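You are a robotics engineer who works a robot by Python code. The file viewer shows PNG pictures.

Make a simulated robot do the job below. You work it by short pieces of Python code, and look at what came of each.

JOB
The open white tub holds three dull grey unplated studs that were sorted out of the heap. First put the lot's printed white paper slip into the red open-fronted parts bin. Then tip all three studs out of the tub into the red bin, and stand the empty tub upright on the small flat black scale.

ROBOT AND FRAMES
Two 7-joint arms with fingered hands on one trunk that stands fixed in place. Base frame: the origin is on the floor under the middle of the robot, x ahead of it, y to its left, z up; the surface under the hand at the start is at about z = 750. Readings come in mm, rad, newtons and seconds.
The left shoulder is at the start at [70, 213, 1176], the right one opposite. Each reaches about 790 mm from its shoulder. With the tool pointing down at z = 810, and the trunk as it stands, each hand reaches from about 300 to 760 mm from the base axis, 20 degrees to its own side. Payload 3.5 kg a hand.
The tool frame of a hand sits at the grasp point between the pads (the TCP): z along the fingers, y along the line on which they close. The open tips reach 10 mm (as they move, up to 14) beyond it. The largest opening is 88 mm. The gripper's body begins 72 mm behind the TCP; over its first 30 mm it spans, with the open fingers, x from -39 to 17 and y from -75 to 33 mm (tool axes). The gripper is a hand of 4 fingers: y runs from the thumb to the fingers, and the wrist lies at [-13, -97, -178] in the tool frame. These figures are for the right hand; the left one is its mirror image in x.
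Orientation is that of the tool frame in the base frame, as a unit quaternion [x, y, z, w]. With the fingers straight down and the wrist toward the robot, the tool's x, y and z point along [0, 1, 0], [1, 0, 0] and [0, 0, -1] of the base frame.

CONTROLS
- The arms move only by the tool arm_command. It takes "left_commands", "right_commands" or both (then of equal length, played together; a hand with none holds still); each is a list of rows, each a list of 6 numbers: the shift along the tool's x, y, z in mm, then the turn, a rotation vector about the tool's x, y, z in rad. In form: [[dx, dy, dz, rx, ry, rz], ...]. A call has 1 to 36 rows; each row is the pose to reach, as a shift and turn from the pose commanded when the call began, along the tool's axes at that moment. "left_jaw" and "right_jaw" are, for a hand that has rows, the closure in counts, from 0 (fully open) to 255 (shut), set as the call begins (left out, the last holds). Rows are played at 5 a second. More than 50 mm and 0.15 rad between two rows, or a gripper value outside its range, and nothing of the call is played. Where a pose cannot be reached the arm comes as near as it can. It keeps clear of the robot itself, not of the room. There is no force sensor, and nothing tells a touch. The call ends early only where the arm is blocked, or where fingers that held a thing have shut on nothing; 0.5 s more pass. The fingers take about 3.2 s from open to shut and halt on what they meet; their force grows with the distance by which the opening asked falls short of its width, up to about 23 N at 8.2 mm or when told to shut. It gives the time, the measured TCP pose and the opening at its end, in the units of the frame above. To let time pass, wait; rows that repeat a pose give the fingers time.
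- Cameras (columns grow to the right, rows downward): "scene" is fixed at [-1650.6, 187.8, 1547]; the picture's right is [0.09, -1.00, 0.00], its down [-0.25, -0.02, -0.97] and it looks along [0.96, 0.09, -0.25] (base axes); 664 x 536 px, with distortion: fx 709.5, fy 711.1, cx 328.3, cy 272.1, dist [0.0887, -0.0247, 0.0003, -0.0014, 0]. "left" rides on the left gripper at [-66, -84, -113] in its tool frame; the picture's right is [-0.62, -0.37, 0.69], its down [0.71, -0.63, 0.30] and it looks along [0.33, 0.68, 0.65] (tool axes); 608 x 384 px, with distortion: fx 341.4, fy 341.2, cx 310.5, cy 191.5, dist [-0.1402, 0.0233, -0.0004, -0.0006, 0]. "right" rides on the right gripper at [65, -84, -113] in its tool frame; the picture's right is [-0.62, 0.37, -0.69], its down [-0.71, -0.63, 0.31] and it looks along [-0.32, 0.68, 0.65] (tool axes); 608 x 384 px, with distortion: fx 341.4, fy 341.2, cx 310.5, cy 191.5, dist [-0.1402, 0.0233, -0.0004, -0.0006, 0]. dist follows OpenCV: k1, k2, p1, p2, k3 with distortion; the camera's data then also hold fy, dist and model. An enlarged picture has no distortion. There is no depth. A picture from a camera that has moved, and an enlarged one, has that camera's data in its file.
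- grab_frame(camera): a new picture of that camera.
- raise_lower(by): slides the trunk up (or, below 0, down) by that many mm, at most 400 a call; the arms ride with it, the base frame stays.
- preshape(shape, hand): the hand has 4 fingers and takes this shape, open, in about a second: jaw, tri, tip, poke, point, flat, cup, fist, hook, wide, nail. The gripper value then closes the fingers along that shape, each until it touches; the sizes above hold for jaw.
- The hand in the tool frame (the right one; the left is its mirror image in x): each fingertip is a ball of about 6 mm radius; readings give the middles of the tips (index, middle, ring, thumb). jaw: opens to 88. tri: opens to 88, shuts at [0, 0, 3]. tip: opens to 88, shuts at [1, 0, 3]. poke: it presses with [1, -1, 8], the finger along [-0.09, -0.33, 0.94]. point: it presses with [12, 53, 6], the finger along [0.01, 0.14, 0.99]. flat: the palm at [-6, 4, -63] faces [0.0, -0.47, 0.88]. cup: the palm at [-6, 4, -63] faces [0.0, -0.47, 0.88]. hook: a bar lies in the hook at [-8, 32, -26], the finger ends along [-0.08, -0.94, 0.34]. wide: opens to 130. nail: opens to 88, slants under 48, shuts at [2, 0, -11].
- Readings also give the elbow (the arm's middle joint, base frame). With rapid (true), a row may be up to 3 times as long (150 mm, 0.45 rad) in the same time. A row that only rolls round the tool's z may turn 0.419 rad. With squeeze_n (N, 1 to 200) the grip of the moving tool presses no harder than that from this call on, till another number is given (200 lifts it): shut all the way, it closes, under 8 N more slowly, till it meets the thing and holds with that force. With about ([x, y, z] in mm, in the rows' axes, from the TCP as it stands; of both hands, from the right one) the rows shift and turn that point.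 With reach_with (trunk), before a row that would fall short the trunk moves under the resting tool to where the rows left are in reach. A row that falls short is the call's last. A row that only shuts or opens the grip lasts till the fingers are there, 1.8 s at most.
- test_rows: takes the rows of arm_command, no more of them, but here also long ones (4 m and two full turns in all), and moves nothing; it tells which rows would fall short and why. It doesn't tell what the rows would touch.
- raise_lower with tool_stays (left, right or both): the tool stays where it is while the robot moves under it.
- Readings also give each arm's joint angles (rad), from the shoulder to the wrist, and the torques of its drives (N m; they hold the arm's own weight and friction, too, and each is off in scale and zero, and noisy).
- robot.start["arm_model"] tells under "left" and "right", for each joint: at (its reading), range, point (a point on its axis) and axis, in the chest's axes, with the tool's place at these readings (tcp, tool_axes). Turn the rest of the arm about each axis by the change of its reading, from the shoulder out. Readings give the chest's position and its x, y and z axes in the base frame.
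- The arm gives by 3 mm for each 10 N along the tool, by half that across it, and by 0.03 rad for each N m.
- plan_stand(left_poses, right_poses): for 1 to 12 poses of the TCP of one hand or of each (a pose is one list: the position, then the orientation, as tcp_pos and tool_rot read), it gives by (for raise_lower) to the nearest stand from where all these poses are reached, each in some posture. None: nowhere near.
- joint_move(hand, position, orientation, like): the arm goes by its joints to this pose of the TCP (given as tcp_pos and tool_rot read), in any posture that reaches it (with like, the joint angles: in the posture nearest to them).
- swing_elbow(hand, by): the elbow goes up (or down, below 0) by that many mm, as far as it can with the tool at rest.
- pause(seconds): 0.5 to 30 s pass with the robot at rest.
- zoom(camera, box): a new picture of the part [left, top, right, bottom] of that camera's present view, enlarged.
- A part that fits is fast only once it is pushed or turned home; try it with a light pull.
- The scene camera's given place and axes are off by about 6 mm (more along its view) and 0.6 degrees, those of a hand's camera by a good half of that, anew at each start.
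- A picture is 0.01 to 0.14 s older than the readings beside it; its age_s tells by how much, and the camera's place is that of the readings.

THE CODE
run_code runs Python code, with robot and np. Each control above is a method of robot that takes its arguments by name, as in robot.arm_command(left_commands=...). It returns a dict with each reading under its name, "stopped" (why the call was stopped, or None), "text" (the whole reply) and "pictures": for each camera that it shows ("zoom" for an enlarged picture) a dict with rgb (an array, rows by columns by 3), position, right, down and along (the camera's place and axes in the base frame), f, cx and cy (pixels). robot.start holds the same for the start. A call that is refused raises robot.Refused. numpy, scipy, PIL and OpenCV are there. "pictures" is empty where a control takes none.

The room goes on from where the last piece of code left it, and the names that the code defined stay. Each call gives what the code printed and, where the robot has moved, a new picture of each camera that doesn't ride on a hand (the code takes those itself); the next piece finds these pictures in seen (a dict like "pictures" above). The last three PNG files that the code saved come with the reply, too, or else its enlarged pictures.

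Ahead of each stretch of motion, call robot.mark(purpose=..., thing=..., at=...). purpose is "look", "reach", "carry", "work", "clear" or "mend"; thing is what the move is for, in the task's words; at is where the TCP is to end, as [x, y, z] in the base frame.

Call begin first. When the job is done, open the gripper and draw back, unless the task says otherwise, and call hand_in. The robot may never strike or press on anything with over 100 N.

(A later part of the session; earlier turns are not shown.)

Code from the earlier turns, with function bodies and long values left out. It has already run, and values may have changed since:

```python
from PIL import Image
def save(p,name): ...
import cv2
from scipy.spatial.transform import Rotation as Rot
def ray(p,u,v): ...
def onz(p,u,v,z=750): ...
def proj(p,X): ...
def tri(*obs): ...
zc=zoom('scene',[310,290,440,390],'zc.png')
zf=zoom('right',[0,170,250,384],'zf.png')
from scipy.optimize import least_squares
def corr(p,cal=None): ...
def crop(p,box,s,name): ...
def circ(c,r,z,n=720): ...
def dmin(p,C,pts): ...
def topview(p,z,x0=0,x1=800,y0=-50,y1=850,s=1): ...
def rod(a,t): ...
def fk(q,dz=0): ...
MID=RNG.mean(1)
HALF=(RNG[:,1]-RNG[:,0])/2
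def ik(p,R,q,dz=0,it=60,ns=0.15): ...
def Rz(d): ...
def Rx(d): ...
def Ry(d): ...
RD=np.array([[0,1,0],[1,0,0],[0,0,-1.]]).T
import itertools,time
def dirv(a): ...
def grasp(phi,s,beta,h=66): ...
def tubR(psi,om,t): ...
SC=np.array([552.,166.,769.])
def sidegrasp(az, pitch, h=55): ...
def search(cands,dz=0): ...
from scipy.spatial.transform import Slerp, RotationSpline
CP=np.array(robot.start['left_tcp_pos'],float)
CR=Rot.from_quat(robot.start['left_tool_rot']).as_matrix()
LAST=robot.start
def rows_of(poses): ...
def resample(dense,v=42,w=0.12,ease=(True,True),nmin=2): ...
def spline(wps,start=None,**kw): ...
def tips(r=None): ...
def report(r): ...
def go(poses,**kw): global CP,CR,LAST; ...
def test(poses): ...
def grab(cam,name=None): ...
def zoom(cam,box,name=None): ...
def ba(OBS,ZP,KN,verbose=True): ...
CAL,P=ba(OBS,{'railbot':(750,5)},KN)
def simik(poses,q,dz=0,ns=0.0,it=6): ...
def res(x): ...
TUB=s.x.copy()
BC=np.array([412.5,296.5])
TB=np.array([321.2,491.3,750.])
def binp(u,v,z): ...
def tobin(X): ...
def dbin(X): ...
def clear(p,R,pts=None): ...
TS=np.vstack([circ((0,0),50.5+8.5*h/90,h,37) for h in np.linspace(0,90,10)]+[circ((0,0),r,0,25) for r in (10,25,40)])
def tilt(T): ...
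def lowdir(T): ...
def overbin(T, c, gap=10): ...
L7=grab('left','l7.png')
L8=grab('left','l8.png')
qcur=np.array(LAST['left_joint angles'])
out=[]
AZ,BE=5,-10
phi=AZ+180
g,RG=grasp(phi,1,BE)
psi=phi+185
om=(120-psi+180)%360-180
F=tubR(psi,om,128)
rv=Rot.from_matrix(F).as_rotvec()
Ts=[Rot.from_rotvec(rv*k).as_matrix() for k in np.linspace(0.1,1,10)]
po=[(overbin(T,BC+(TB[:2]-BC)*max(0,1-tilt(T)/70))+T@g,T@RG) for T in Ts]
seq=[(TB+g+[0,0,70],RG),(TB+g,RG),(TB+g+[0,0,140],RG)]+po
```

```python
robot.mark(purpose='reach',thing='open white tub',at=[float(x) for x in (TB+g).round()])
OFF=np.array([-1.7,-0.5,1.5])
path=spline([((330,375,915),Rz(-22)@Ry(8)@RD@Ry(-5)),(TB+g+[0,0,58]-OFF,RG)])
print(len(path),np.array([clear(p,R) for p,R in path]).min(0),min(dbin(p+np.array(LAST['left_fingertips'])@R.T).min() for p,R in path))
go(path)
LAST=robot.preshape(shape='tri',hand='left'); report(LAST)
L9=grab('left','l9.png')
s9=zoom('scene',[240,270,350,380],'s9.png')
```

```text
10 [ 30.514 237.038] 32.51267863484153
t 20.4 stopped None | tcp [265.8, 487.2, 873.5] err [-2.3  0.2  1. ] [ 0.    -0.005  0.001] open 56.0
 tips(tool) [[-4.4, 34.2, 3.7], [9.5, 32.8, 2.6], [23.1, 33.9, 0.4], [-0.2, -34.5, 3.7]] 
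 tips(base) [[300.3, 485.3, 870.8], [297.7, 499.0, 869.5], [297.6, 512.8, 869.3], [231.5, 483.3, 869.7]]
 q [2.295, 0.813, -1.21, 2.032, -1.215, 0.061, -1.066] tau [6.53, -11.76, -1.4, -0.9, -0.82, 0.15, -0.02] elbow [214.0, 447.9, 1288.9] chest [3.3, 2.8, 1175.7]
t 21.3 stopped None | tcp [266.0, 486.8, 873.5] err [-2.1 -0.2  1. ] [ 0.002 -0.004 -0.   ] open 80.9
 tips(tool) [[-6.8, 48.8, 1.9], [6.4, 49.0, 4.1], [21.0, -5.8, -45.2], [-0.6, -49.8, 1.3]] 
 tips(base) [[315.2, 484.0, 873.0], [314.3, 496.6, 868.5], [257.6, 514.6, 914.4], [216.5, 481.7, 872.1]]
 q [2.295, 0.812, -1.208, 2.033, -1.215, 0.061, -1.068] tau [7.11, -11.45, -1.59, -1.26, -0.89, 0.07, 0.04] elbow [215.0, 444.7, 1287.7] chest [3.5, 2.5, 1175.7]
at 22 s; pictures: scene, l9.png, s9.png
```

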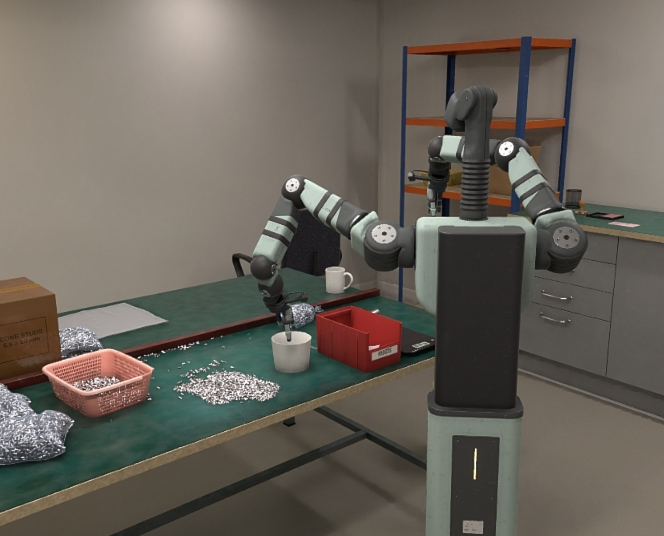

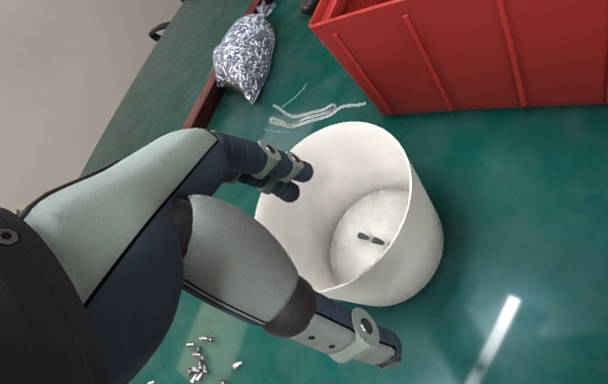

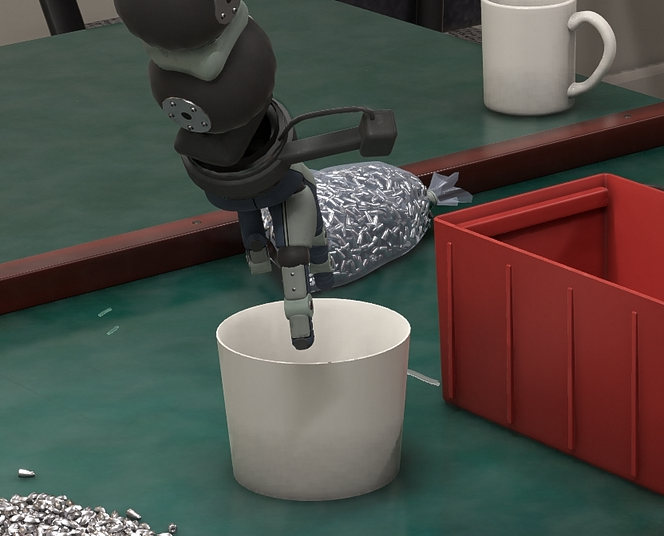

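```python
s9b=zoom('scene',[262,298,316,350],'s9b.png')
l9a=zoom('left',[240,110,460,320],'l9a.png')
def overlay(p,curves,name,s=1):
    im=cv2.resize(p['rgb'],None,fx=s,fy=s,interpolation=cv2.INTER_CUBIC).copy()
    for C in curves:
        for u,v in proj(corr(p),C):
            if abs(u)<5000 and abs(v)<5000: cv2.circle(im,(int(round((u+.5)*s-.5)),int(round((v+.5)*s-.5))),1,(255,0,255),-1)
    Image.fromarray(im).save(name)
overlay(l9a,[circ(TUB[:2],TUB[2],TUB[3],73),circ(TUB[:2],TUB[4],750,73)],'l9o.png',2)
Rm=Rot.from_quat(LAST['left_tool_rot']).as_matrix(); pm=np.array(LAST['left_tcp_pos'])
o,d=ray(corr(s9),258,274); o=Rm.T@(o-pm); d=Rm.T@d
for y in (0,5,10,15,20): print(o+d*(y-o[1])/d[1])
```

```text
[ 24.069   0.    -26.157]
[ 24.762   5.    -24.544]
[ 25.456  10.    -22.931]
[ 26.15   15.    -21.318]
[ 26.844  20.    -19.705]
at 22 s; pictures: s9b.png, l9a.png, l9o.png
```

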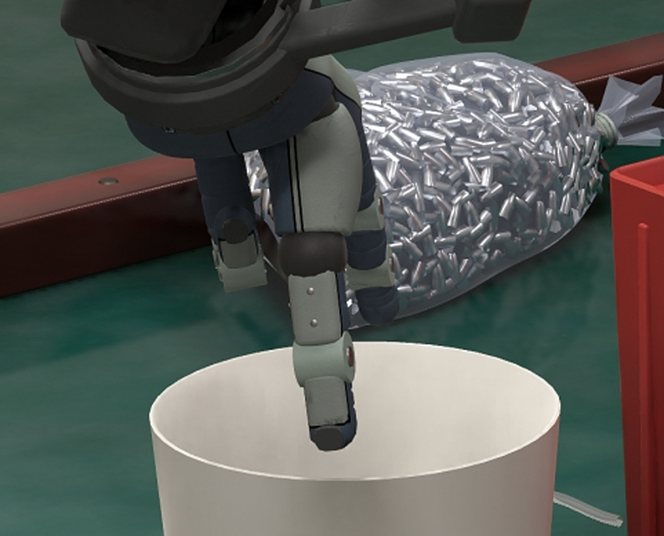

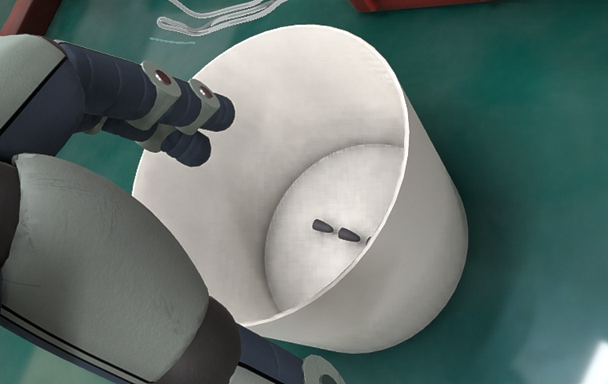

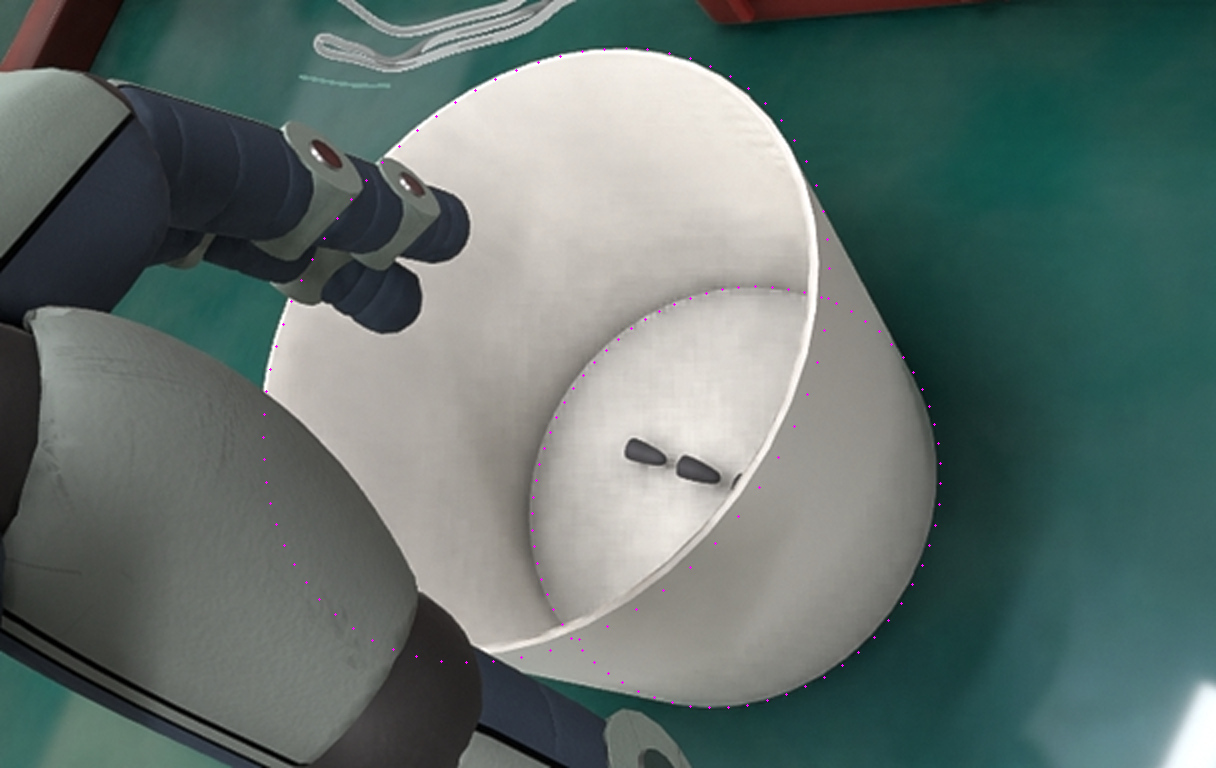

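```python
TB=np.array([322.3,491.3,750.])
RG=Rz(AZ)@Ry(-9)@RD@Ry(-8)
PG=TB+56*dirv(AZ+180)+[0,0,70.5]-RG@[0,0,2.5]
OFF=np.array([-2.0,-0.2,1.3])
path=spline([(PG-OFF,RG)],v=14)
print(PG,len(path),robot.test_rows(left_commands=rows_of(path+[(PG+[0,0,100],RG)]))['text'])
go(path,left_jaw=185)
l10=zoom('left',[220,100,480,350],'l10.png')
s10=zoom('scene',[255,300,325,380],'s10.png')
```

```text
[266.097 486.732 822.945] 6 every row is in reach
left fingertips at the last pose, as now bent (base frame): [[314.0, 483.0, 932.0], [313.0, 497.0, 928.0], [249.0, 512.0, 966.0], [215.0, 482.0, 916.0]]
t 23.3 stopped None | tcp [267.0, 486.6, 822.8] err [-1.1 -0.3  1.2] [ 0.003  0.005 -0.002] open 24.2
 tips(tool) [[-7.5, 16.8, 2.7], [7.2, 16.6, 3.5], [20.5, -5.6, -46.6], [-0.5, -14.7, 2.1]] 
 tips(base) [[284.5, 480.3, 823.7], [283.5, 494.7, 820.9], [252.7, 512.1, 864.9], [252.9, 484.6, 818.6]]
 q [2.239, 1.082, -1.04, 1.944, -1.218, 0.161, -1.297] tau [5.05, -11.69, -1.0, -0.05, -1.06, 0.02, 0.11] elbow [171.0, 485.3, 1236.9] chest [3.4, 2.7, 1175.7]
at 23 s; pictures: scene, l10.png, s10.png
```

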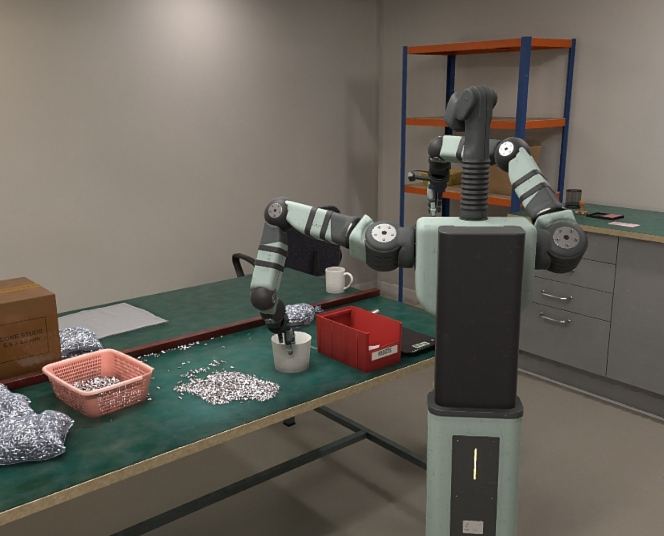

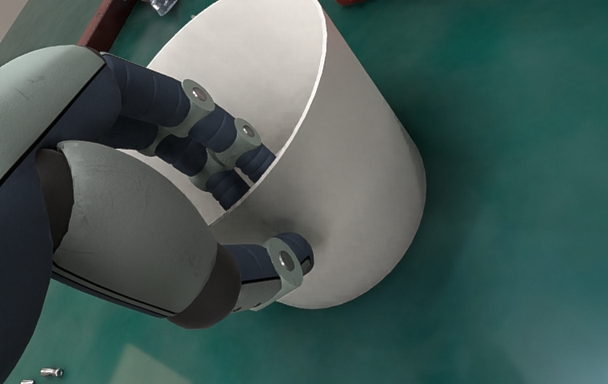

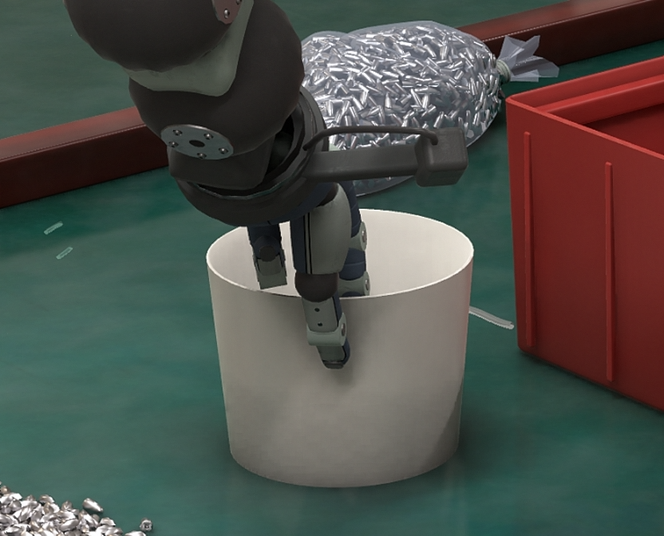

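```python
go([(CP,CR)],left_jaw=255)
GR=LAST
l11=zoom('left',[220,100,480,350],'l11.png')
s11=zoom('scene',[255,300,325,380],'s11.png')
```

```text
t 25.0 stopped None | tcp [266.8, 486.4, 823.0] err [-1.3 -0.5  1.4] [ 0.002 -0.002 -0.002] open 0.2
 tips(tool) [[-7.7, 2.3, 3.1], [5.8, 5.3, 2.8], [21.3, -6.3, -50.1], [1.0, -5.0, 2.1]] 
 tips(base) [[270.1, 478.6, 821.4], [272.1, 492.2, 820.3], [250.9, 513.1, 868.1], [262.2, 486.7, 820.0]]
 q [2.241, 1.089, -1.04, 1.943, -1.223, 0.159, -1.302] tau [5.46, -10.28, -0.68, -0.92, -1.08, 0.04, 0.01] elbow [171.8, 486.6, 1235.2] chest [3.2, 2.7, 1175.7]
at 25 s; pictures: scene, l11.png, s11.png
```

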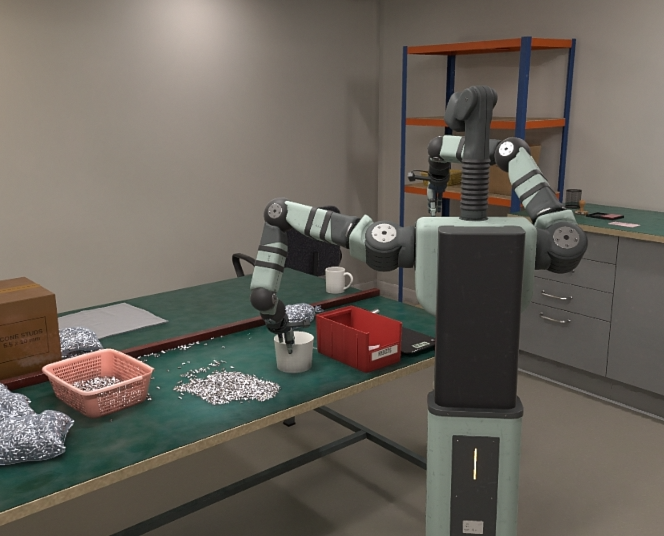

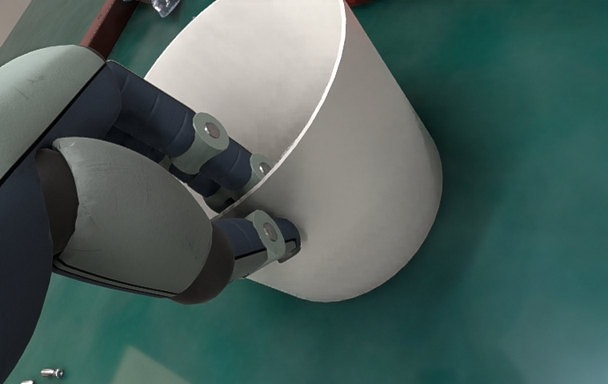

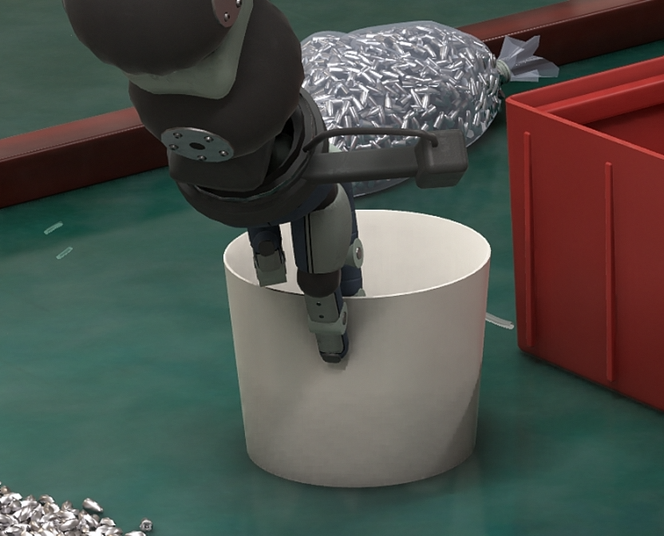

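```python
robot.mark(purpose='carry',thing='open white tub with three studs',at=[400,320,990])
p0=CP.copy()
go([(p0+[0,0,z],CR) for z in (3,10,22,38,52,60)])
L12=grab('left','L12.png')
l12=zoom('left',[220,100,480,350],'l12.png')
s12=zoom('scene',[255,285,335,380],'s12.png')
```

```text
t 26.7 stopped None | tcp [266.2, 487.8, 885.3] err [-1.9  0.9  3.7] [ 0.002  0.001 -0.002] open 0.2
 tips(tool) [[-8.8, 3.2, 4.3], [5.2, 4.6, 2.8], [20.6, -2.3, -54.9], [-2.0, -5.9, 2.4]] 
 tips(base) [[270.6, 478.8, 882.8], [270.9, 493.0, 882.6], [253.6, 514.8, 935.9], [260.9, 485.0, 882.3]]
 q [2.491, 0.932, -1.299, 2.079, -1.234, 0.068, -1.272] tau [5.53, -13.03, -1.06, -0.96, -1.01, 0.01, 0.05] elbow [169.1, 465.1, 1294.7] chest [3.2, 2.6, 1175.5]
at 27 s; pictures: scene, L12.png, l12.png, s12.png
```

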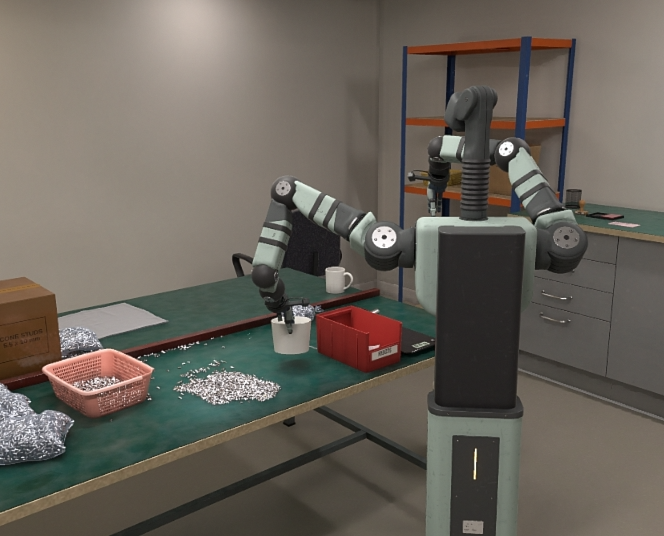

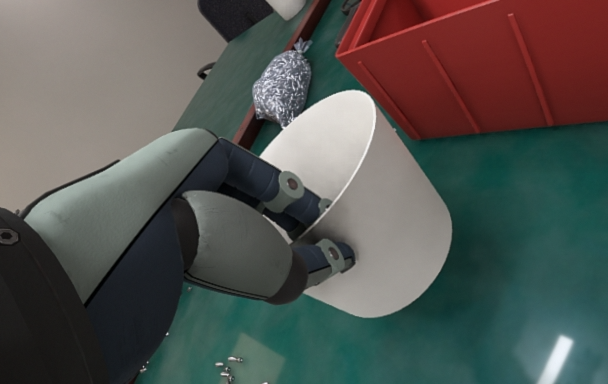

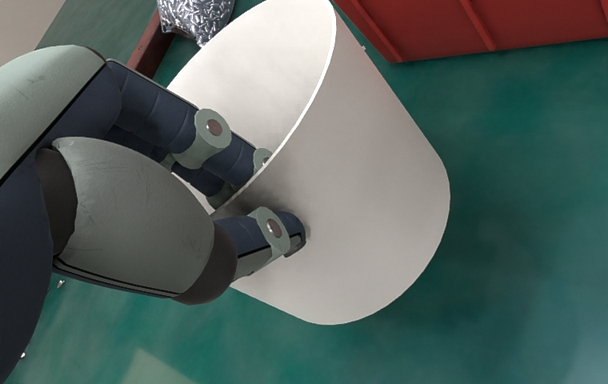

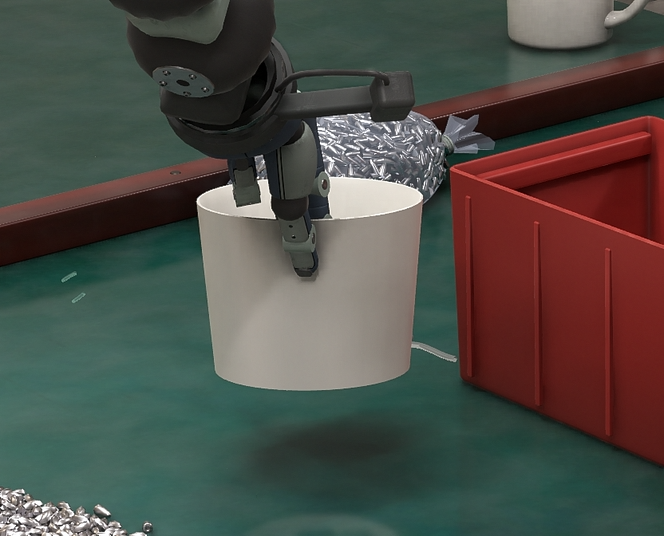

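```python
RIM=circ((0,0),58.3,89.3,1500); BASE=circ((0,0),50.4,0,1500)
def fit_tub(obs,o0,T0):
    obs=[(corr(p),k,np.array(pts,float)) for p,k,pts in obs]
    def mk(x): return o0+x[:3], T0@Rot.from_rotvec([x[3]/100,x[4]/100,0]).as_matrix()
    def res(x):
        o,T=mk(x); r=[]
        for p,k,pts in obs:
            uv=proj(p,o+(RIM if k=='rim' else BASE)@T.T)
            i=np.linalg.norm(uv[None,:-1]-pts[:,None],axis=2).argmin(1)
            t=uv[i+1]-uv[i]; t/=np.linalg.norm(t,axis=1)[:,None]; d=pts-uv[i]
            r+=list(t[:,0]*d[:,1]-t[:,1]*d[:,0])
        return np.array(r)
    s=least_squares(res,np.zeros(5),loss='soft_l1'); print('res',s.fun.round(1)); return mk(s.x)
def meas(): return np.array(LAST['left_tcp_pos']),Rot.from_quat(LAST['left_tool_rot']).as_matrix()
o,T=fit_tub([(s12,'rim',[(196,201),(423,196),(350,219),(240,217),(400,210),(360,179),(215,188),(400,185)]),(s12,'base',[(310,390),(250,387),(380,383),(218,376),(408,370)]),
 (L12,'rim',[(352,90),(376,115),(310,108),(275,139),(360,166),(335,204)]),(l12,'base',[(450,195),(435,258),(390,306),(330,324)])],TB+[-8,0,55],Ry(8))
pm,Rm=meas(); TH_o=Rm.T@(o-pm); TH_R=Rm.T@T
print(o,T[:,2],tilt(T),'in hand',TH_o,TH_R[:,2], 'tcp in tub',T.T@(pm-o))
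```

```text
res [ 2.9 -0.7  0.4 -0.6 -0.6  0.5  2.7 -0.4 -0.4  0.8  0.1  2.2 -1.3  1.
  1.3 -0.8 -1.5 -0.  -0.1  1.6  1.7 -1.  -5.9]
[308.078 488.35  806.477] [0.127 0.015 0.992] 7.348033259673565 in hand [ 8.58  29.016 83.973] [-0.128  0.28  -0.951] tcp in tub [-51.555  -1.609  72.846]
at 27 s; pictures: none, as the robot has not moved
```

```python
def hand(o,T):
    R=T@TH_R.T; return o-R@TH_o,R
def lippt(T): return dirv(lowdir(T))*58.3+[0,0,89.3]
OFF=np.array([-1.7,0,2.0])
T0=CR@TH_R; o0=CP+OFF+CR@TH_o
phi=182; psi=phi+187; om=(117-psi+180)%360-180
F=tubR(psi,om,130); sl=Slerp([0,1],Rot.from_matrix([T0,F]))
ks=np.linspace(0,1,201); TT=sl(ks).as_matrix(); tl=np.array([tilt(T) for T in TT]); iA=int(np.argmax(tl>72))
LIP=binp(-3,-15,0)
def minz(T):
    for z in range(930,820,-1):
        o=LIP+[0,0,z]-T@lippt(T)
        if dbin(o+TS@T.T).min()<17 or clear(*hand(o,T))[0]<18: return z+1
    return 820
print([(round(tl[i]),minz(TT[i])) for i in range(iA,201,10)])
```

```text
[(72, 910), (79, 901), (85, 891), (92, 882), (98, 876), (104, 870), (110, 865), (116, 860), (121, 856), (126, 849), (130, 850)]
at 27 s; pictures: none, as the robot has not moved
```

```python
def lipz(t): return np.interp(t,[72,85,98,110,121,131],[911,892,877,866,857,851])
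def pourpose(T): return LIP+[0,0,lipz(tilt(T))]-T@lippt(T)
oA=pourpose(TT[iA]); print(o0,oA)
cen=np.array([0,0,45.])
c0=o0+T0@cen; cA=oA+TT[iA]@cen
denseA=[];clA=[]
for s in np.linspace(0,1,200):
    T=sl(ks[iA]*s**1.15).as_matrix()
    b=np.array([c0,c0+[-5,0,140],(c0+cA)/2*[1,1,0]+[0,0,cA[2]+10],cA])
    c=(1-s)**3*b[0]+3*s*(1-s)**2*b[1]+3*s*s*(1-s)*b[2]+s**3*b[3]
    o=c-T@cen; p,R=hand(o,T); denseA.append((p-OFF,R)); clA.append(dbin(o+TS@T.T).min())
pathA=resample(denseA,v=36,w=0.12)
denseB=[(lambda h:(h[0]-OFF,h[1]))(hand(pourpose(T),T)) for T in TT[iA:]]
pathB=resample(denseB,v=25,w=0.085)
qcur=np.array(LAST['left_joint angles'])
Q,E,PP=simik(pathA+pathB,qcur)
print(len(pathA),len(pathB),np.array(clA)[::10].round(),E.max(),np.array([clear(p,R_,pts) for (p,R_),pts in zip(pathA+pathB,PP)]).min(0))
for (p,R),q,pts in list(zip(pathA+pathB,Q,PP))[::2]: print(p.round(),q.round(2),pts[5].round(),pts[3].round())
print(robot.test_rows(left_commands=rows_of((pathA+pathB)[-36:]))['text'])
```

```text
[308.37  487.402 804.872] [394.879 184.431 938.941]
13 18 [69. 73. 73. 71. 66. 59. 52. 47. 42. 37. 32. 27. 23. 20. 20. 24. 34. 47.
 34. 24.] 3.8851040923871715e-10 [ 17.607 216.73 ]
[268. 487. 894.] [ 2.5   0.9  -1.31  2.07 -1.23  0.05 -1.21] [ 144.  515. 1052.] [ 174.  460. 1301.]
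[274. 474. 951.] [ 2.54  0.68 -1.41  2.12 -1.25 -0.09 -0.9 ] [ 159.  517. 1113.] [ 193.  421. 1347.]
[291. 439. 988.] [ 2.56  0.51 -1.39  2.17 -1.23 -0.22 -0.56] [ 187.  503. 1150.] [ 208.  382. 1375.]
[ 314.  392. 1003.] [ 2.55  0.41 -1.3   2.22 -1.2  -0.27 -0.27] [ 218.  477. 1160.] [ 222.  354. 1387.]
[ 339.  337. 1004.] [ 2.52  0.34 -1.15  2.27 -1.18 -0.26  0.01] [ 249.  444. 1151.] [ 237.  335. 1387.]
[364. 280. 999.] [ 2.46  0.31 -0.96  2.3  -1.17 -0.19  0.27] [ 277.  405. 1132.] [ 255.  324. 1379.]
[378. 249. 995.] [ 2.43  0.3  -0.86  2.31 -1.16 -0.14  0.4 ] [ 290.  383. 1120.] [ 265.  320. 1372.]
[381. 254. 993.] [ 2.41  0.35 -0.85  2.26 -1.18 -0.17  0.47] [ 293.  394. 1111.] [ 265.  334. 1363.]
[386. 264. 987.] [ 2.36  0.45 -0.82  2.18 -1.2  -0.23  0.6 ] [ 297.  413. 1092.] [ 264.  361. 1343.]
[391. 275. 982.] [ 2.32  0.56 -0.78  2.09 -1.22 -0.28  0.73] [ 298.  431. 1073.] [ 259.  386. 1324.]
[394. 287. 976.] [ 2.28  0.67 -0.74  2.01 -1.25 -0.34  0.87] [ 297.  447. 1053.] [ 251.  410. 1302.]
[397. 298. 969.] [ 2.24  0.78 -0.69  1.93 -1.27 -0.39  1.  ] [ 294.  461. 1032.] [ 239.  432. 1279.]
[397. 310. 962.] [ 2.19  0.89 -0.62  1.86 -1.28 -0.43  1.13] [ 287.  473. 1011.] [ 225.  452. 1256.]
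[396. 320. 955.] [ 2.13  1.   -0.54  1.8  -1.29 -0.48  1.26] [278. 481. 990.] [ 208.  468. 1233.]
[393. 329. 948.] [ 2.07  1.1  -0.46  1.76 -1.29 -0.52  1.38] [267. 486. 970.] [ 190.  481. 1211.]
[391. 332. 944.] [ 2.04  1.15 -0.41  1.75 -1.28 -0.53  1.43] [260. 487. 960.] [ 179.  487. 1200.]
every row is in reach
left fingertips at the last pose, as now bent (base frame): [[399.0, 333.0, 945.0], [387.0, 325.0, 943.0], [341.0, 360.0, 926.0], [390.0, 333.0, 952.0]]
at 27 s; pictures: scene
```

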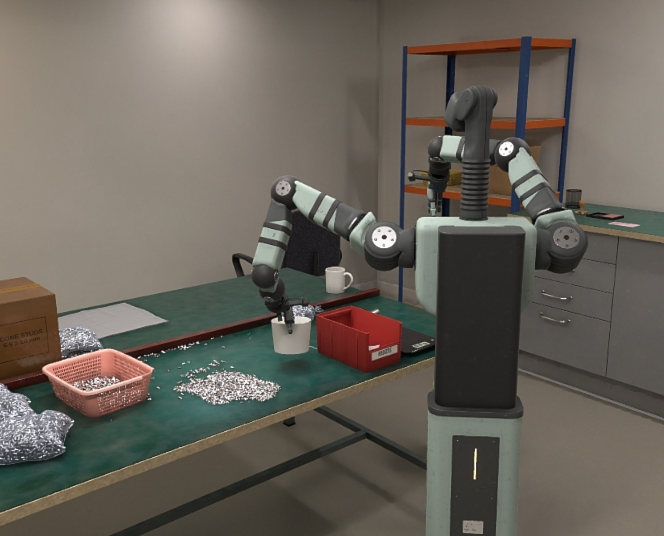

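```python
n=len(denseA)
dA=[(p+[0,0,14*np.sin(np.pi*i/(n-1))+8*i/(n-1)],R) for i,(p,R) in enumerate(denseA)]
go(resample(dA,v=32,w=0.11))
L13=grab('left','L13.png')
s13=zoom('scene',[290,240,440,385],'s13.png')
R13=grab('right','R13.png')
```

```text
t 30.2 stopped None | tcp [375.4, 248.0, 1003.9] err [-2.1 -1.3  0.6] [-0.    -0.003  0.001] open 0.2
 tips(tool) [[-8.8, 3.2, 4.3], [6.7, 4.2, 3.4], [20.6, -2.3, -54.9], [-2.0, -5.9, 2.4]] 
 tips(base) [[384.0, 242.8, 1006.1], [374.0, 248.0, 995.4], [356.6, 302.6, 1014.1], [372.7, 243.4, 1007.9]]
 q [2.489, 0.291, -0.869, 2.346, -1.129, -0.164, 0.394] tau [11.67, -6.97, -0.36, -2.12, -1.1, 0.09, 0.04] elbow [252.9, 320.4, 1382.2] chest [3.2, 2.2, 1174.5]
at 30 s; pictures: scene, L13.png, s13.png, R13.png
```

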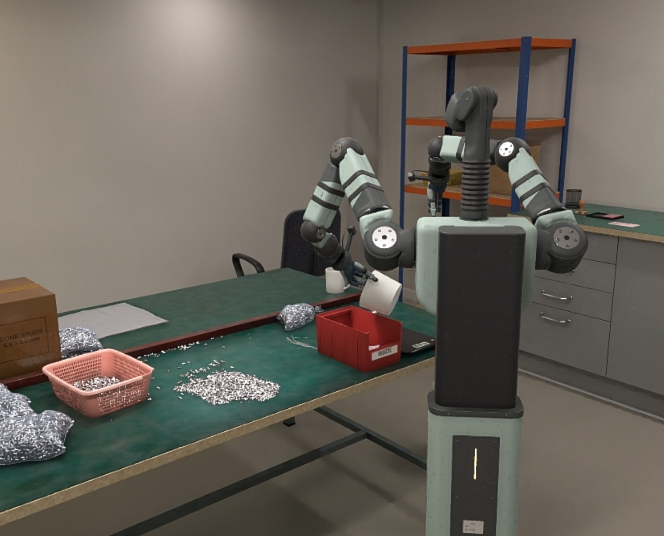

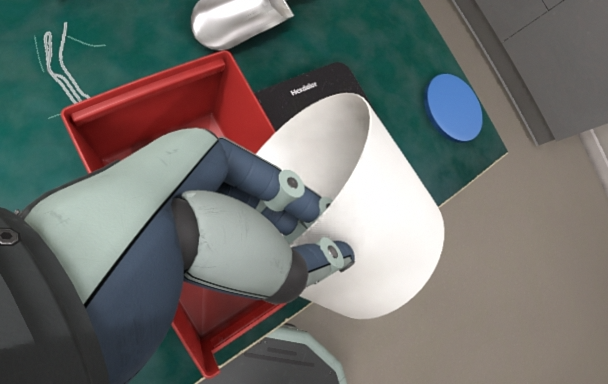

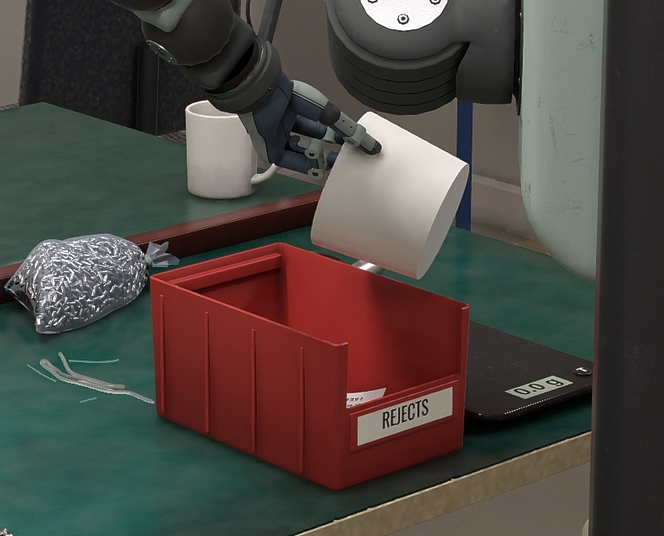

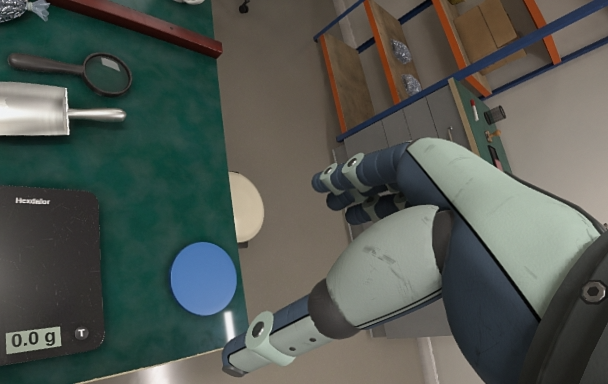

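```python
s13b=zoom('scene',[355,325,410,370],'s13b.png')
X,e=tri((corr(s13),385,388),(corr(L8),378,187)); print(X,e,tobin(X))
for n,a,b in (('lipR',(460,374),(431,95)),('lipL',(348,411),(570,232)),('FR',(468,305),(392,48)),('FL',(345,343),(606,252))):
    X,e=tri((corr(s13),*a),(corr(L8),*b)); print(n,e,tobin(X))
for n,a,b in (('floorFR',(383,57),(443,123)),('floorFL',(594,246),(570,247)),('BR',(368,229),(450,240)),('TR',(279,150),(378,187))):
    X,e=tri((corr(L7),*a),(corr(L8),*b)); print(n,e,tobin(X))
pm,Rm=meas()
o,T=fit_tub([(s13,'rim',[(311,238),(316,210),(330,173),(368,111),(315,244)]),(s13,'base',[(469,168),(464,198),(445,243),(420,278),(417,268),(428,225),(448,183)]),
 (L13,'rim',[(346,93),(370,118),(305,109),(270,140),(357,166),(333,203)]),(L13,'base',[(444,232),(432,275),(400,307),(360,319)])],pm+Rm@TH_o,Rm@TH_R)
print(tilt(T),Rm.T@(o-pm),(Rm.T@T)[:,2],tobin(o+T@lippt(T)))
crop(L8,(300,150,500,370),4,'c8.png')
```

```text
[421.077 231.765 787.835] [1.9, 1.9] [[-40.161 -51.491 787.835]]
lipR [0.1, 0.1] [[-117.447  -57.903  819.111]]
lipL [0.3, 0.3] [[-111.61    60.603  815.463]]
FR [0.3, 0.3] [[-118.115  -65.456  876.326]]
FL [3.1, 3.1] [[-113.587   70.607  874.464]]
floorFR [0.6, 0.6] [[-112.389  -66.209  750.892]]
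floorFL [0.4, 0.4] [[-109.46    69.645  753.496]]
BR [0.9, 0.9] [[-57.97   16.446 802.779]]
TR [0.6, 0.6] [[-40.47  -55.91  781.648]]
res [-0.4  0.1  0.7 -0.9 -0.2 -0.2 -2.3 -1.9 -0.1  0.1 -2.2 -2.2  0.2 -1.3
  0.9  0.   0.3  1.  -0.5  0.4 -0.2 -0.3]
71.48264689268785 [12.622 34.106 81.971] [-0.147  0.28  -0.949] [[  0.743 -14.112 913.676]]
at 30 s; pictures: s13b.png, c8.png
```

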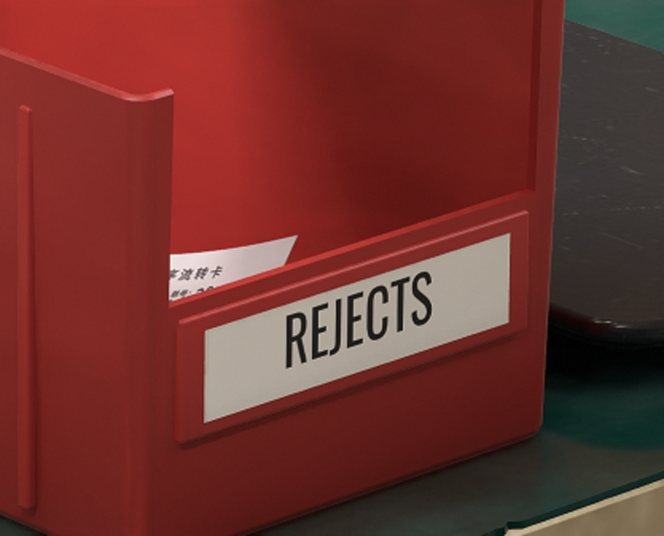

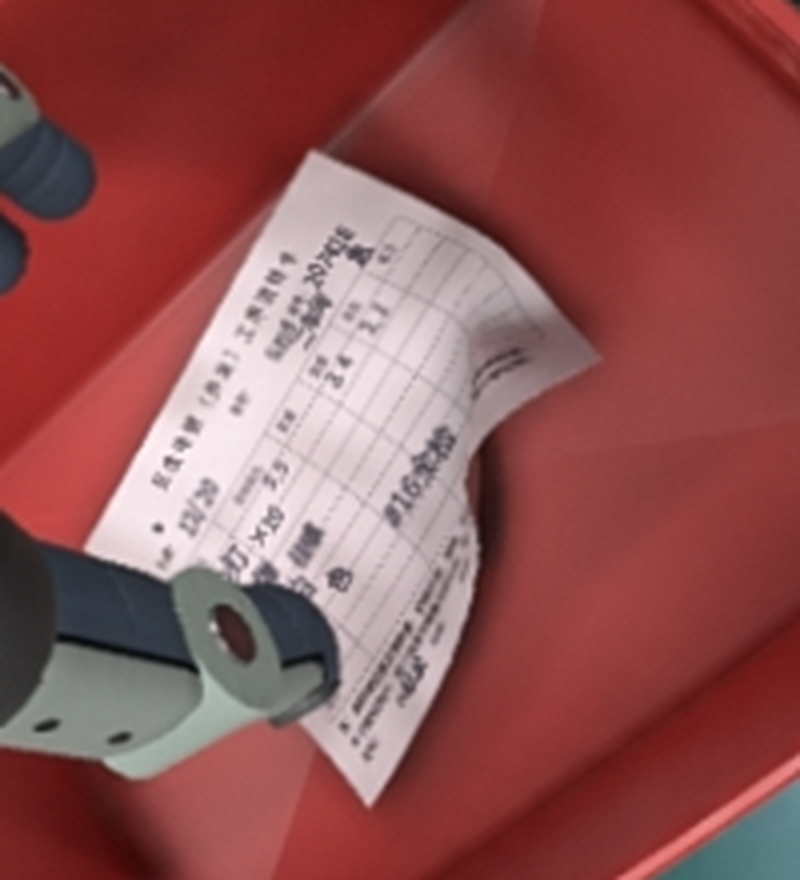

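```python
TH_o=Rm.T@(o-pm); TH_R=Rm.T@T
OFF=np.array([-2.0,-0.8,1.0])
Tn=CR@TH_R; on=CP+OFF+CR@TH_o
sl=Slerp([0,1],Rot.from_matrix([Tn,F])); TT=sl(np.linspace(0,1,120)).as_matrix()
LIP=binp(3,-14,0)
d0=on-pourpose(Tn)
oo=[pourpose(T)+d0*max(0,1-i/40) for i,T in enumerate(TT)]
denseB=[(lambda h:(h[0]-OFF,h[1]))(hand(o_,T_)) for o_,T_ in zip(oo,TT)]
pathB=resample(denseB,v=25,w=0.085); pathB+=[pathB[-1]]*2
print(d0,len(pathB),min(dbin(o_+TS@T_.T).min() for o_,T_ in zip(oo,TT)),np.array([clear(p,R_) for p,R_ in pathB]).min(0))
r=robot.test_rows(left_commands=rows_of(pathB)); print(r['text'])
if r['text'].startswith('every row'):
    robot.mark(purpose='work',thing='tip the three studs out of the tub into the red bin',at=[float(x) for x in pathB[-1][0].round()])
    go(pathB)
    L14=grab('left','L14.png')
    s14=zoom('scene',[290,240,440,385],'s14.png')
```

```text
[-1.393 -1.334  2.926] 20 18.56203651213695 [ 23.537 215.189]
every row is in reach
left fingertips at the last pose, as now bent (base frame): [[405.0, 341.0, 951.0], [392.0, 332.0, 950.0], [346.0, 367.0, 933.0], [396.0, 341.0, 958.0]]
t 34.5 stopped None | tcp [392.6, 339.8, 951.6] err [-3.9 -0.3  1.2] [ 0.006  0.004 -0.   ] open 0.2
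 tips(tool) [[-3.0, 3.9, 4.5], [6.6, 3.1, 3.0], [20.6, -2.3, -54.9], [-0.7, -6.2, 2.2]] 
 tips(base) [[398.4, 337.1, 949.8], [389.8, 332.6, 950.0], [344.9, 367.7, 931.9], [392.9, 340.6, 958.2]]
 q [2.213, 1.206, -0.492, 1.789, -1.176, -0.574, 1.421] tau [8.37, -10.79, 1.93, -0.04, -1.35, -0.03, -0.1] elbow [159.0, 495.9, 1210.3] chest [3.2, 2.2, 1175.7]
at 35 s; pictures: scene, L14.png, s14.png
```

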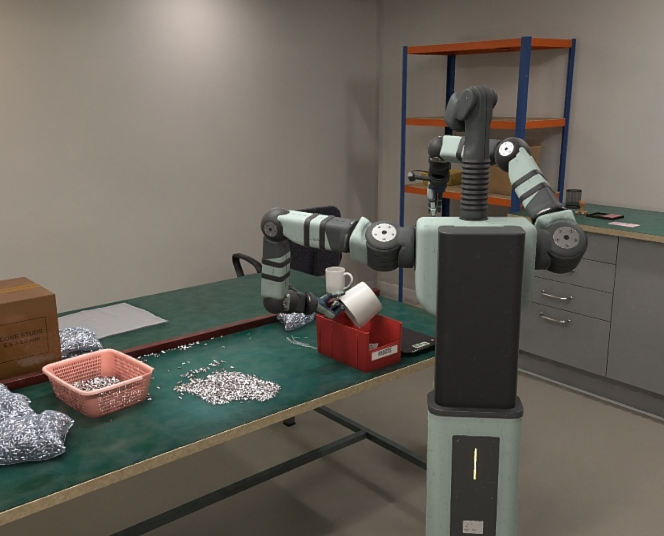

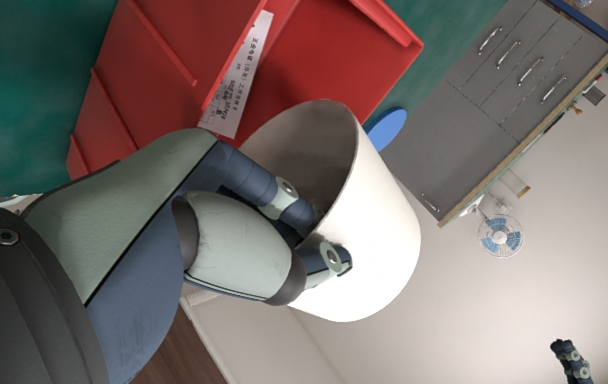

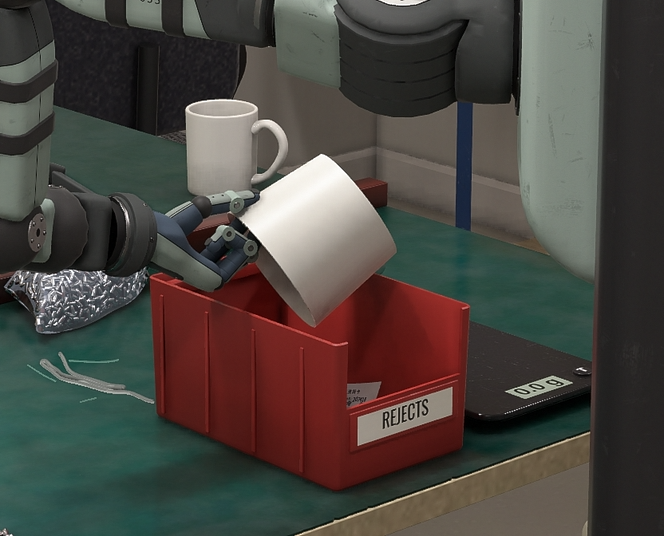

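```python
pm,Rm=meas()
o,T=fit_tub([(s14,'rim',[(313,326),(300,315),(275,287),(258,262),(306,298),(285,268),(260,235)]),(s14,'base',[(323,154),(397,250),(392,232),(372,198),(348,170)]),
 (L14,'rim',[(322,99),(359,135),(285,110),(250,135),(347,178),(325,213)]),(L14,'base',[(421,238),(410,277),(380,309),(343,322)])],pm+Rm@TH_o,Rm@TH_R)
print(tilt(T),Rm.T@(o-pm),(Rm.T@T)[:,2],tobin(o+T@lippt(T)),'tcp in tub',T.T@(pm-o))
l14=zoom('left',[220,85,380,245],'l14.png')
d=dirv(lowdir(T)); line=np.array([o+T@(d*(49.4+7.9*h/89.3)+[0,0,h]) for h in np.linspace(1,89,12)])
q=dict(l14); q['rgb']=(255*(l14['rgb']/255.)**0.55).astype(np.uint8)
overlay(q,[line],'l14o.png',2)
l14b=zoom('left',[170,0,330,150],'l14b.png')
```

```text
res [ 0.7  0.2 -0.1 -1.9 -0.1 -0.3  1.4  0.1 -0.7  0.5  2.4  2.3  0.4  2.7
  0.9  2.2 -0.4 -2.9 -0.1  0.1  0.4  2.1]
122.18676952866134 [22.561 41.677 77.574] [-0.179  0.155 -0.972] [[ -2.53    2.63  847.787]] tcp in tub [-52.604 -13.198  72.954]
at 35 s; pictures: l14.png, l14o.png, l14b.png
```

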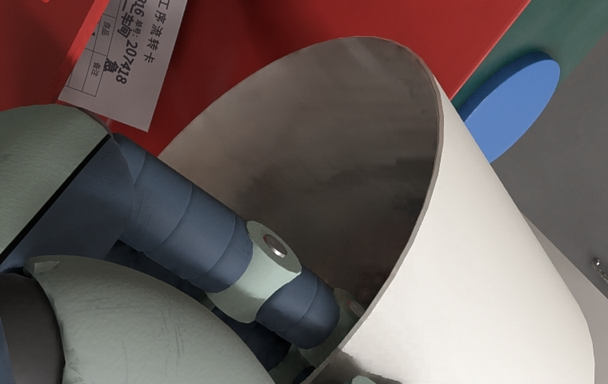

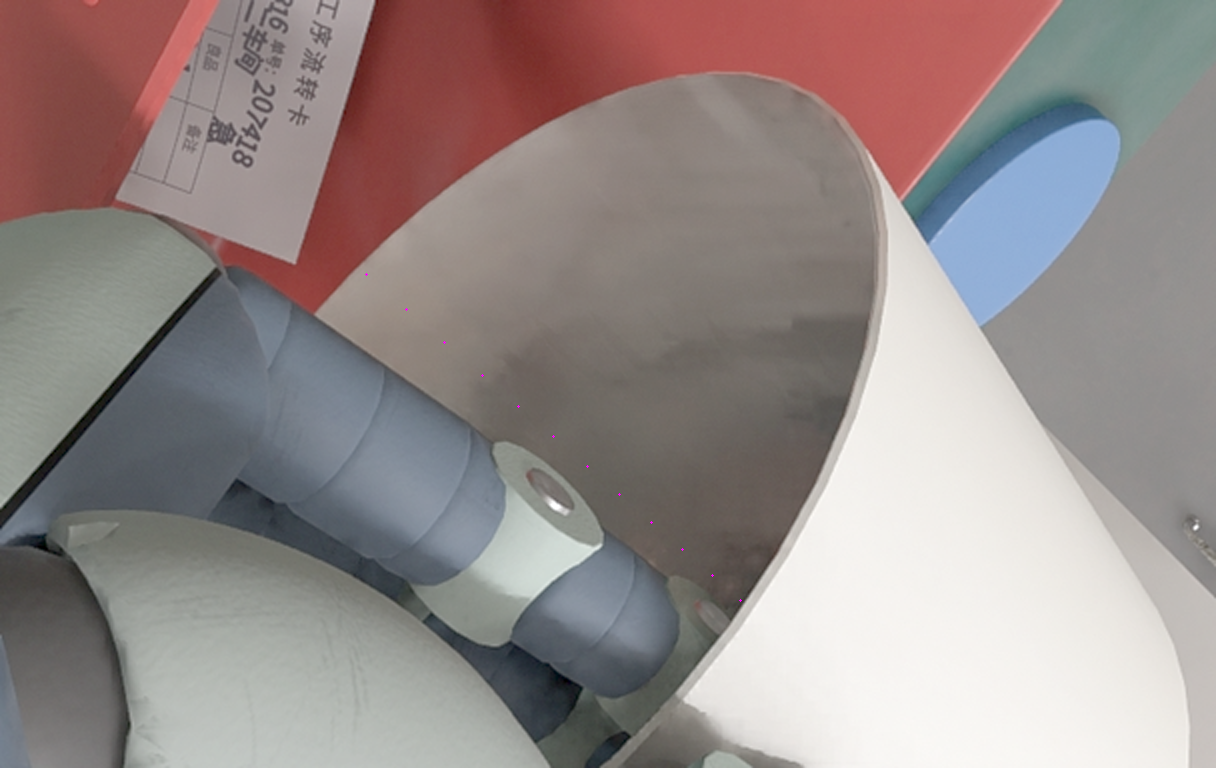

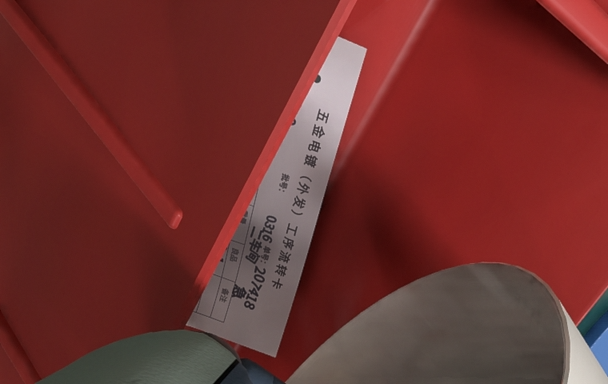

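```python
c=corr(zf); print('right/back/front edges', [tobin(onz(c,*uv,769))[0].round() for uv in [(228,60),(228,280),(0,27),(200,35),(0,351),(210,298)]])
c=corr(zc); print('front left',[tobin(onz(c,*uv,767))[0].round() for uv in [(492,336),(466,322),(640,293)]])
c=corr(L13); print('L13',[tobin(onz(c,*uv,769))[0].round() for uv in [(258,94),(335,63),(304,88),(360,88)]])
print(tobin(P['hex']),tobin(P['dTL']),tobin(P['dTR']),tobin(P['T']))
THp=(Rm.T@(o-pm),Rm.T@T)           # in hand now
def frame(z,ref):
    z=z/np.linalg.norm(z); a=np.cross(ref[:,2],z); return Rot.from_rotvec(a/np.linalg.norm(a)*np.arcsin(np.linalg.norm(a))).as_matrix()@ref
THu=(np.array([14,31,83.]),frame(np.array([-0.14,0.275,-0.95]),TH_R))   # expected when upright again
SC=binp(3,-189,768.5); print(SC)
qcur=np.array(LAST['left_joint angles'])
def back(yaw,hover=32):
    Y=Rz(yaw); R1=Y@THu[1].T; sl=Slerp([0,1],Rot.from_matrix([CR,R1]))
    ch=(THp[0]+THp[1]@cen+THu[0]+THu[1]@cen)/2
    c0=CP+OFF+CR@ch; c1=SC+[0,0,hover]-R1@THu[0]+R1@ch
    b=np.array([c0,c0+[10,-15,75],c1+[0,0,185],c1]); D=[];cl=[]
    for s in np.linspace(0,1,240):
        k=min(1,s/0.8); k=k+0.12*np.sin(np.pi*k)
        R=sl(min(k,1)).as_matrix()
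        c=(1-s)**3*b[0]+3*s*(1-s)**2*b[1]+3*s*s*(1-s)*b[2]+s**3*b[3]
        p=c-R@ch; D.append((p-OFF,R)); cl.append(min(dbin(p+R@h[0]+TS@(R@h[1]).T).min() for h in (THp,THu)))
    return resample(D,v=32,w=0.14),np.array(cl)
for yaw in (0,-15,-30):
    pc,cl=back(yaw); Q,E,PP=simik(pc,qcur)
    print(yaw,len(pc),cl[::16].round(),E.max().round(1),np.array([clear(p,R_,pts) for (p,R_),pts in zip(pc,PP)]).min(0),Q[-1],Q[:,1].min(),PP[-1][3],clear(pc[-1][0]-[0,0,32],pc[-1][1]))
    print(robot.test_rows(left_commands=rows_of(pc))['text'])
```

```text
right/back/front edges [array([  84., -272.,  769.]), array([-102., -269.,  769.]), array([ 106., -131.,  769.]), array([ 107., -251.,  769.]), array([-110., -145.,  769.]), array([-112., -257.,  769.])]
front left [array([-107.,  -99.,  767.]), array([ -81., -104.,  767.]), array([-117., -221.,  767.])]
L13 [array([ 104., -126.,  769.]), array([ 105., -253.,  769.]), array([  89., -188.,  769.]), array([  58., -268.,  769.])]
[[  87.079 -186.288  769.871]] [[ -75.324 -155.72   768.328]] [[ -77.121 -216.123  768.484]] [[ -87.204 -240.07   770.151]]
[549.407 166.168 768.5  ]
0 24 [22. 28. 31. 32. 34. 37. 41. 45. 48. 49. 49. 47. 49. 53. 55.] 7.9 [27.376 83.641] [ 2.12  -0.378 -0.131  2.159 -0.049  0.963  0.499] -0.38143 [ 320.501  106.878 1294.681] (np.float64(27.012806843795865), np.float64(228.58111536064507))
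every row is in reach
left fingertips at the last pose, as now bent (base frame): [[502.0, 157.0, 871.0], [500.0, 169.0, 870.0], [477.0, 187.0, 922.0], [491.0, 160.0, 869.0]]
-15 25 [22. 28. 33. 34. 35. 37. 41. 45. 48. 49. 49. 47. 48. 55. 56.] 0.0 [26.706 71.498] [ 2.029 -0.139 -0.381  2.085 -0.877  0.858 -0.43 ] -0.16606889519076318 [ 345.624  181.961 1281.226] (np.float64(23.416554026948994), np.float64(247.08788708985588))
every row is in reach
left fingertips at the last pose, as now bent (base frame): [[501.0, 170.0, 871.0], [503.0, 182.0, 870.0], [485.0, 205.0, 922.0], [491.0, 176.0, 869.0]]
-30 25 [22. 29. 33. 35. 36. 37. 40. 45. 48. 50. 49. 47. 48. 55. 58.] 0.0 [ 26.162 106.59 ] [ 2.002  0.097 -0.39   1.941 -1.058  0.529 -0.819] 0.05931277013115073 [ 347.301  251.878 1273.409] (np.float64(12.666073290822244), np.float64(259.7762484562675))
every row is in reach
left fingertips at the last pose, as now bent (base frame): [[504.0, 182.0, 871.0], [508.0, 193.0, 870.0], [498.0, 221.0, 922.0], [496.0, 191.0, 869.0]]
at 35 s; pictures: scene
```

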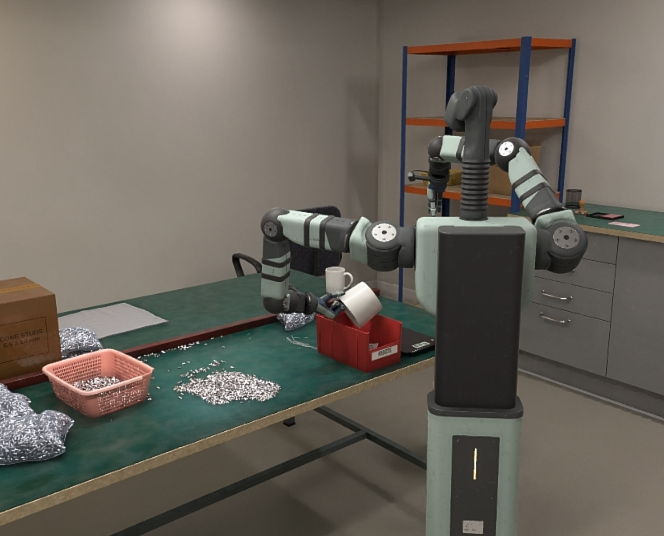

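```python
pc,cl=back(-14,hover=30)
robot.mark(purpose='carry',thing='empty white tub onto the black scale',at=[float(x) for x in (pc[-1][0]-[0,0,30]).round()])
go(pc)
L15=grab('left','L15.png')
s15=zoom('scene',[330,260,450,385],'s15.png')
R15=grab('right','R15.png')
```

```text
t 40.2 stopped None | tcp [496.5, 173.7, 870.0] err [-2.3  0.1  0.1] [-0.001 -0.003  0.002] open 0.2
 tips(tool) [[-3.2, 3.0, 4.0], [7.5, 3.6, 2.8], [20.6, -2.3, -54.9], [2.9, -5.6, 1.7]] 
 tips(base) [[499.7, 169.4, 867.5], [502.1, 179.9, 867.3], [484.6, 204.3, 918.6], [492.2, 177.0, 866.4]]
 q [2.044, -0.126, -0.347, 2.115, -0.843, 0.885, -0.431] tau [17.77, 0.32, -0.82, -1.11, -0.58, 0.39, 0.03] elbow [343.6, 186.0, 1283.8] chest [3.7, 1.0, 1174.1]
at 40 s; pictures: scene, L15.png, s15.png, R15.png
```

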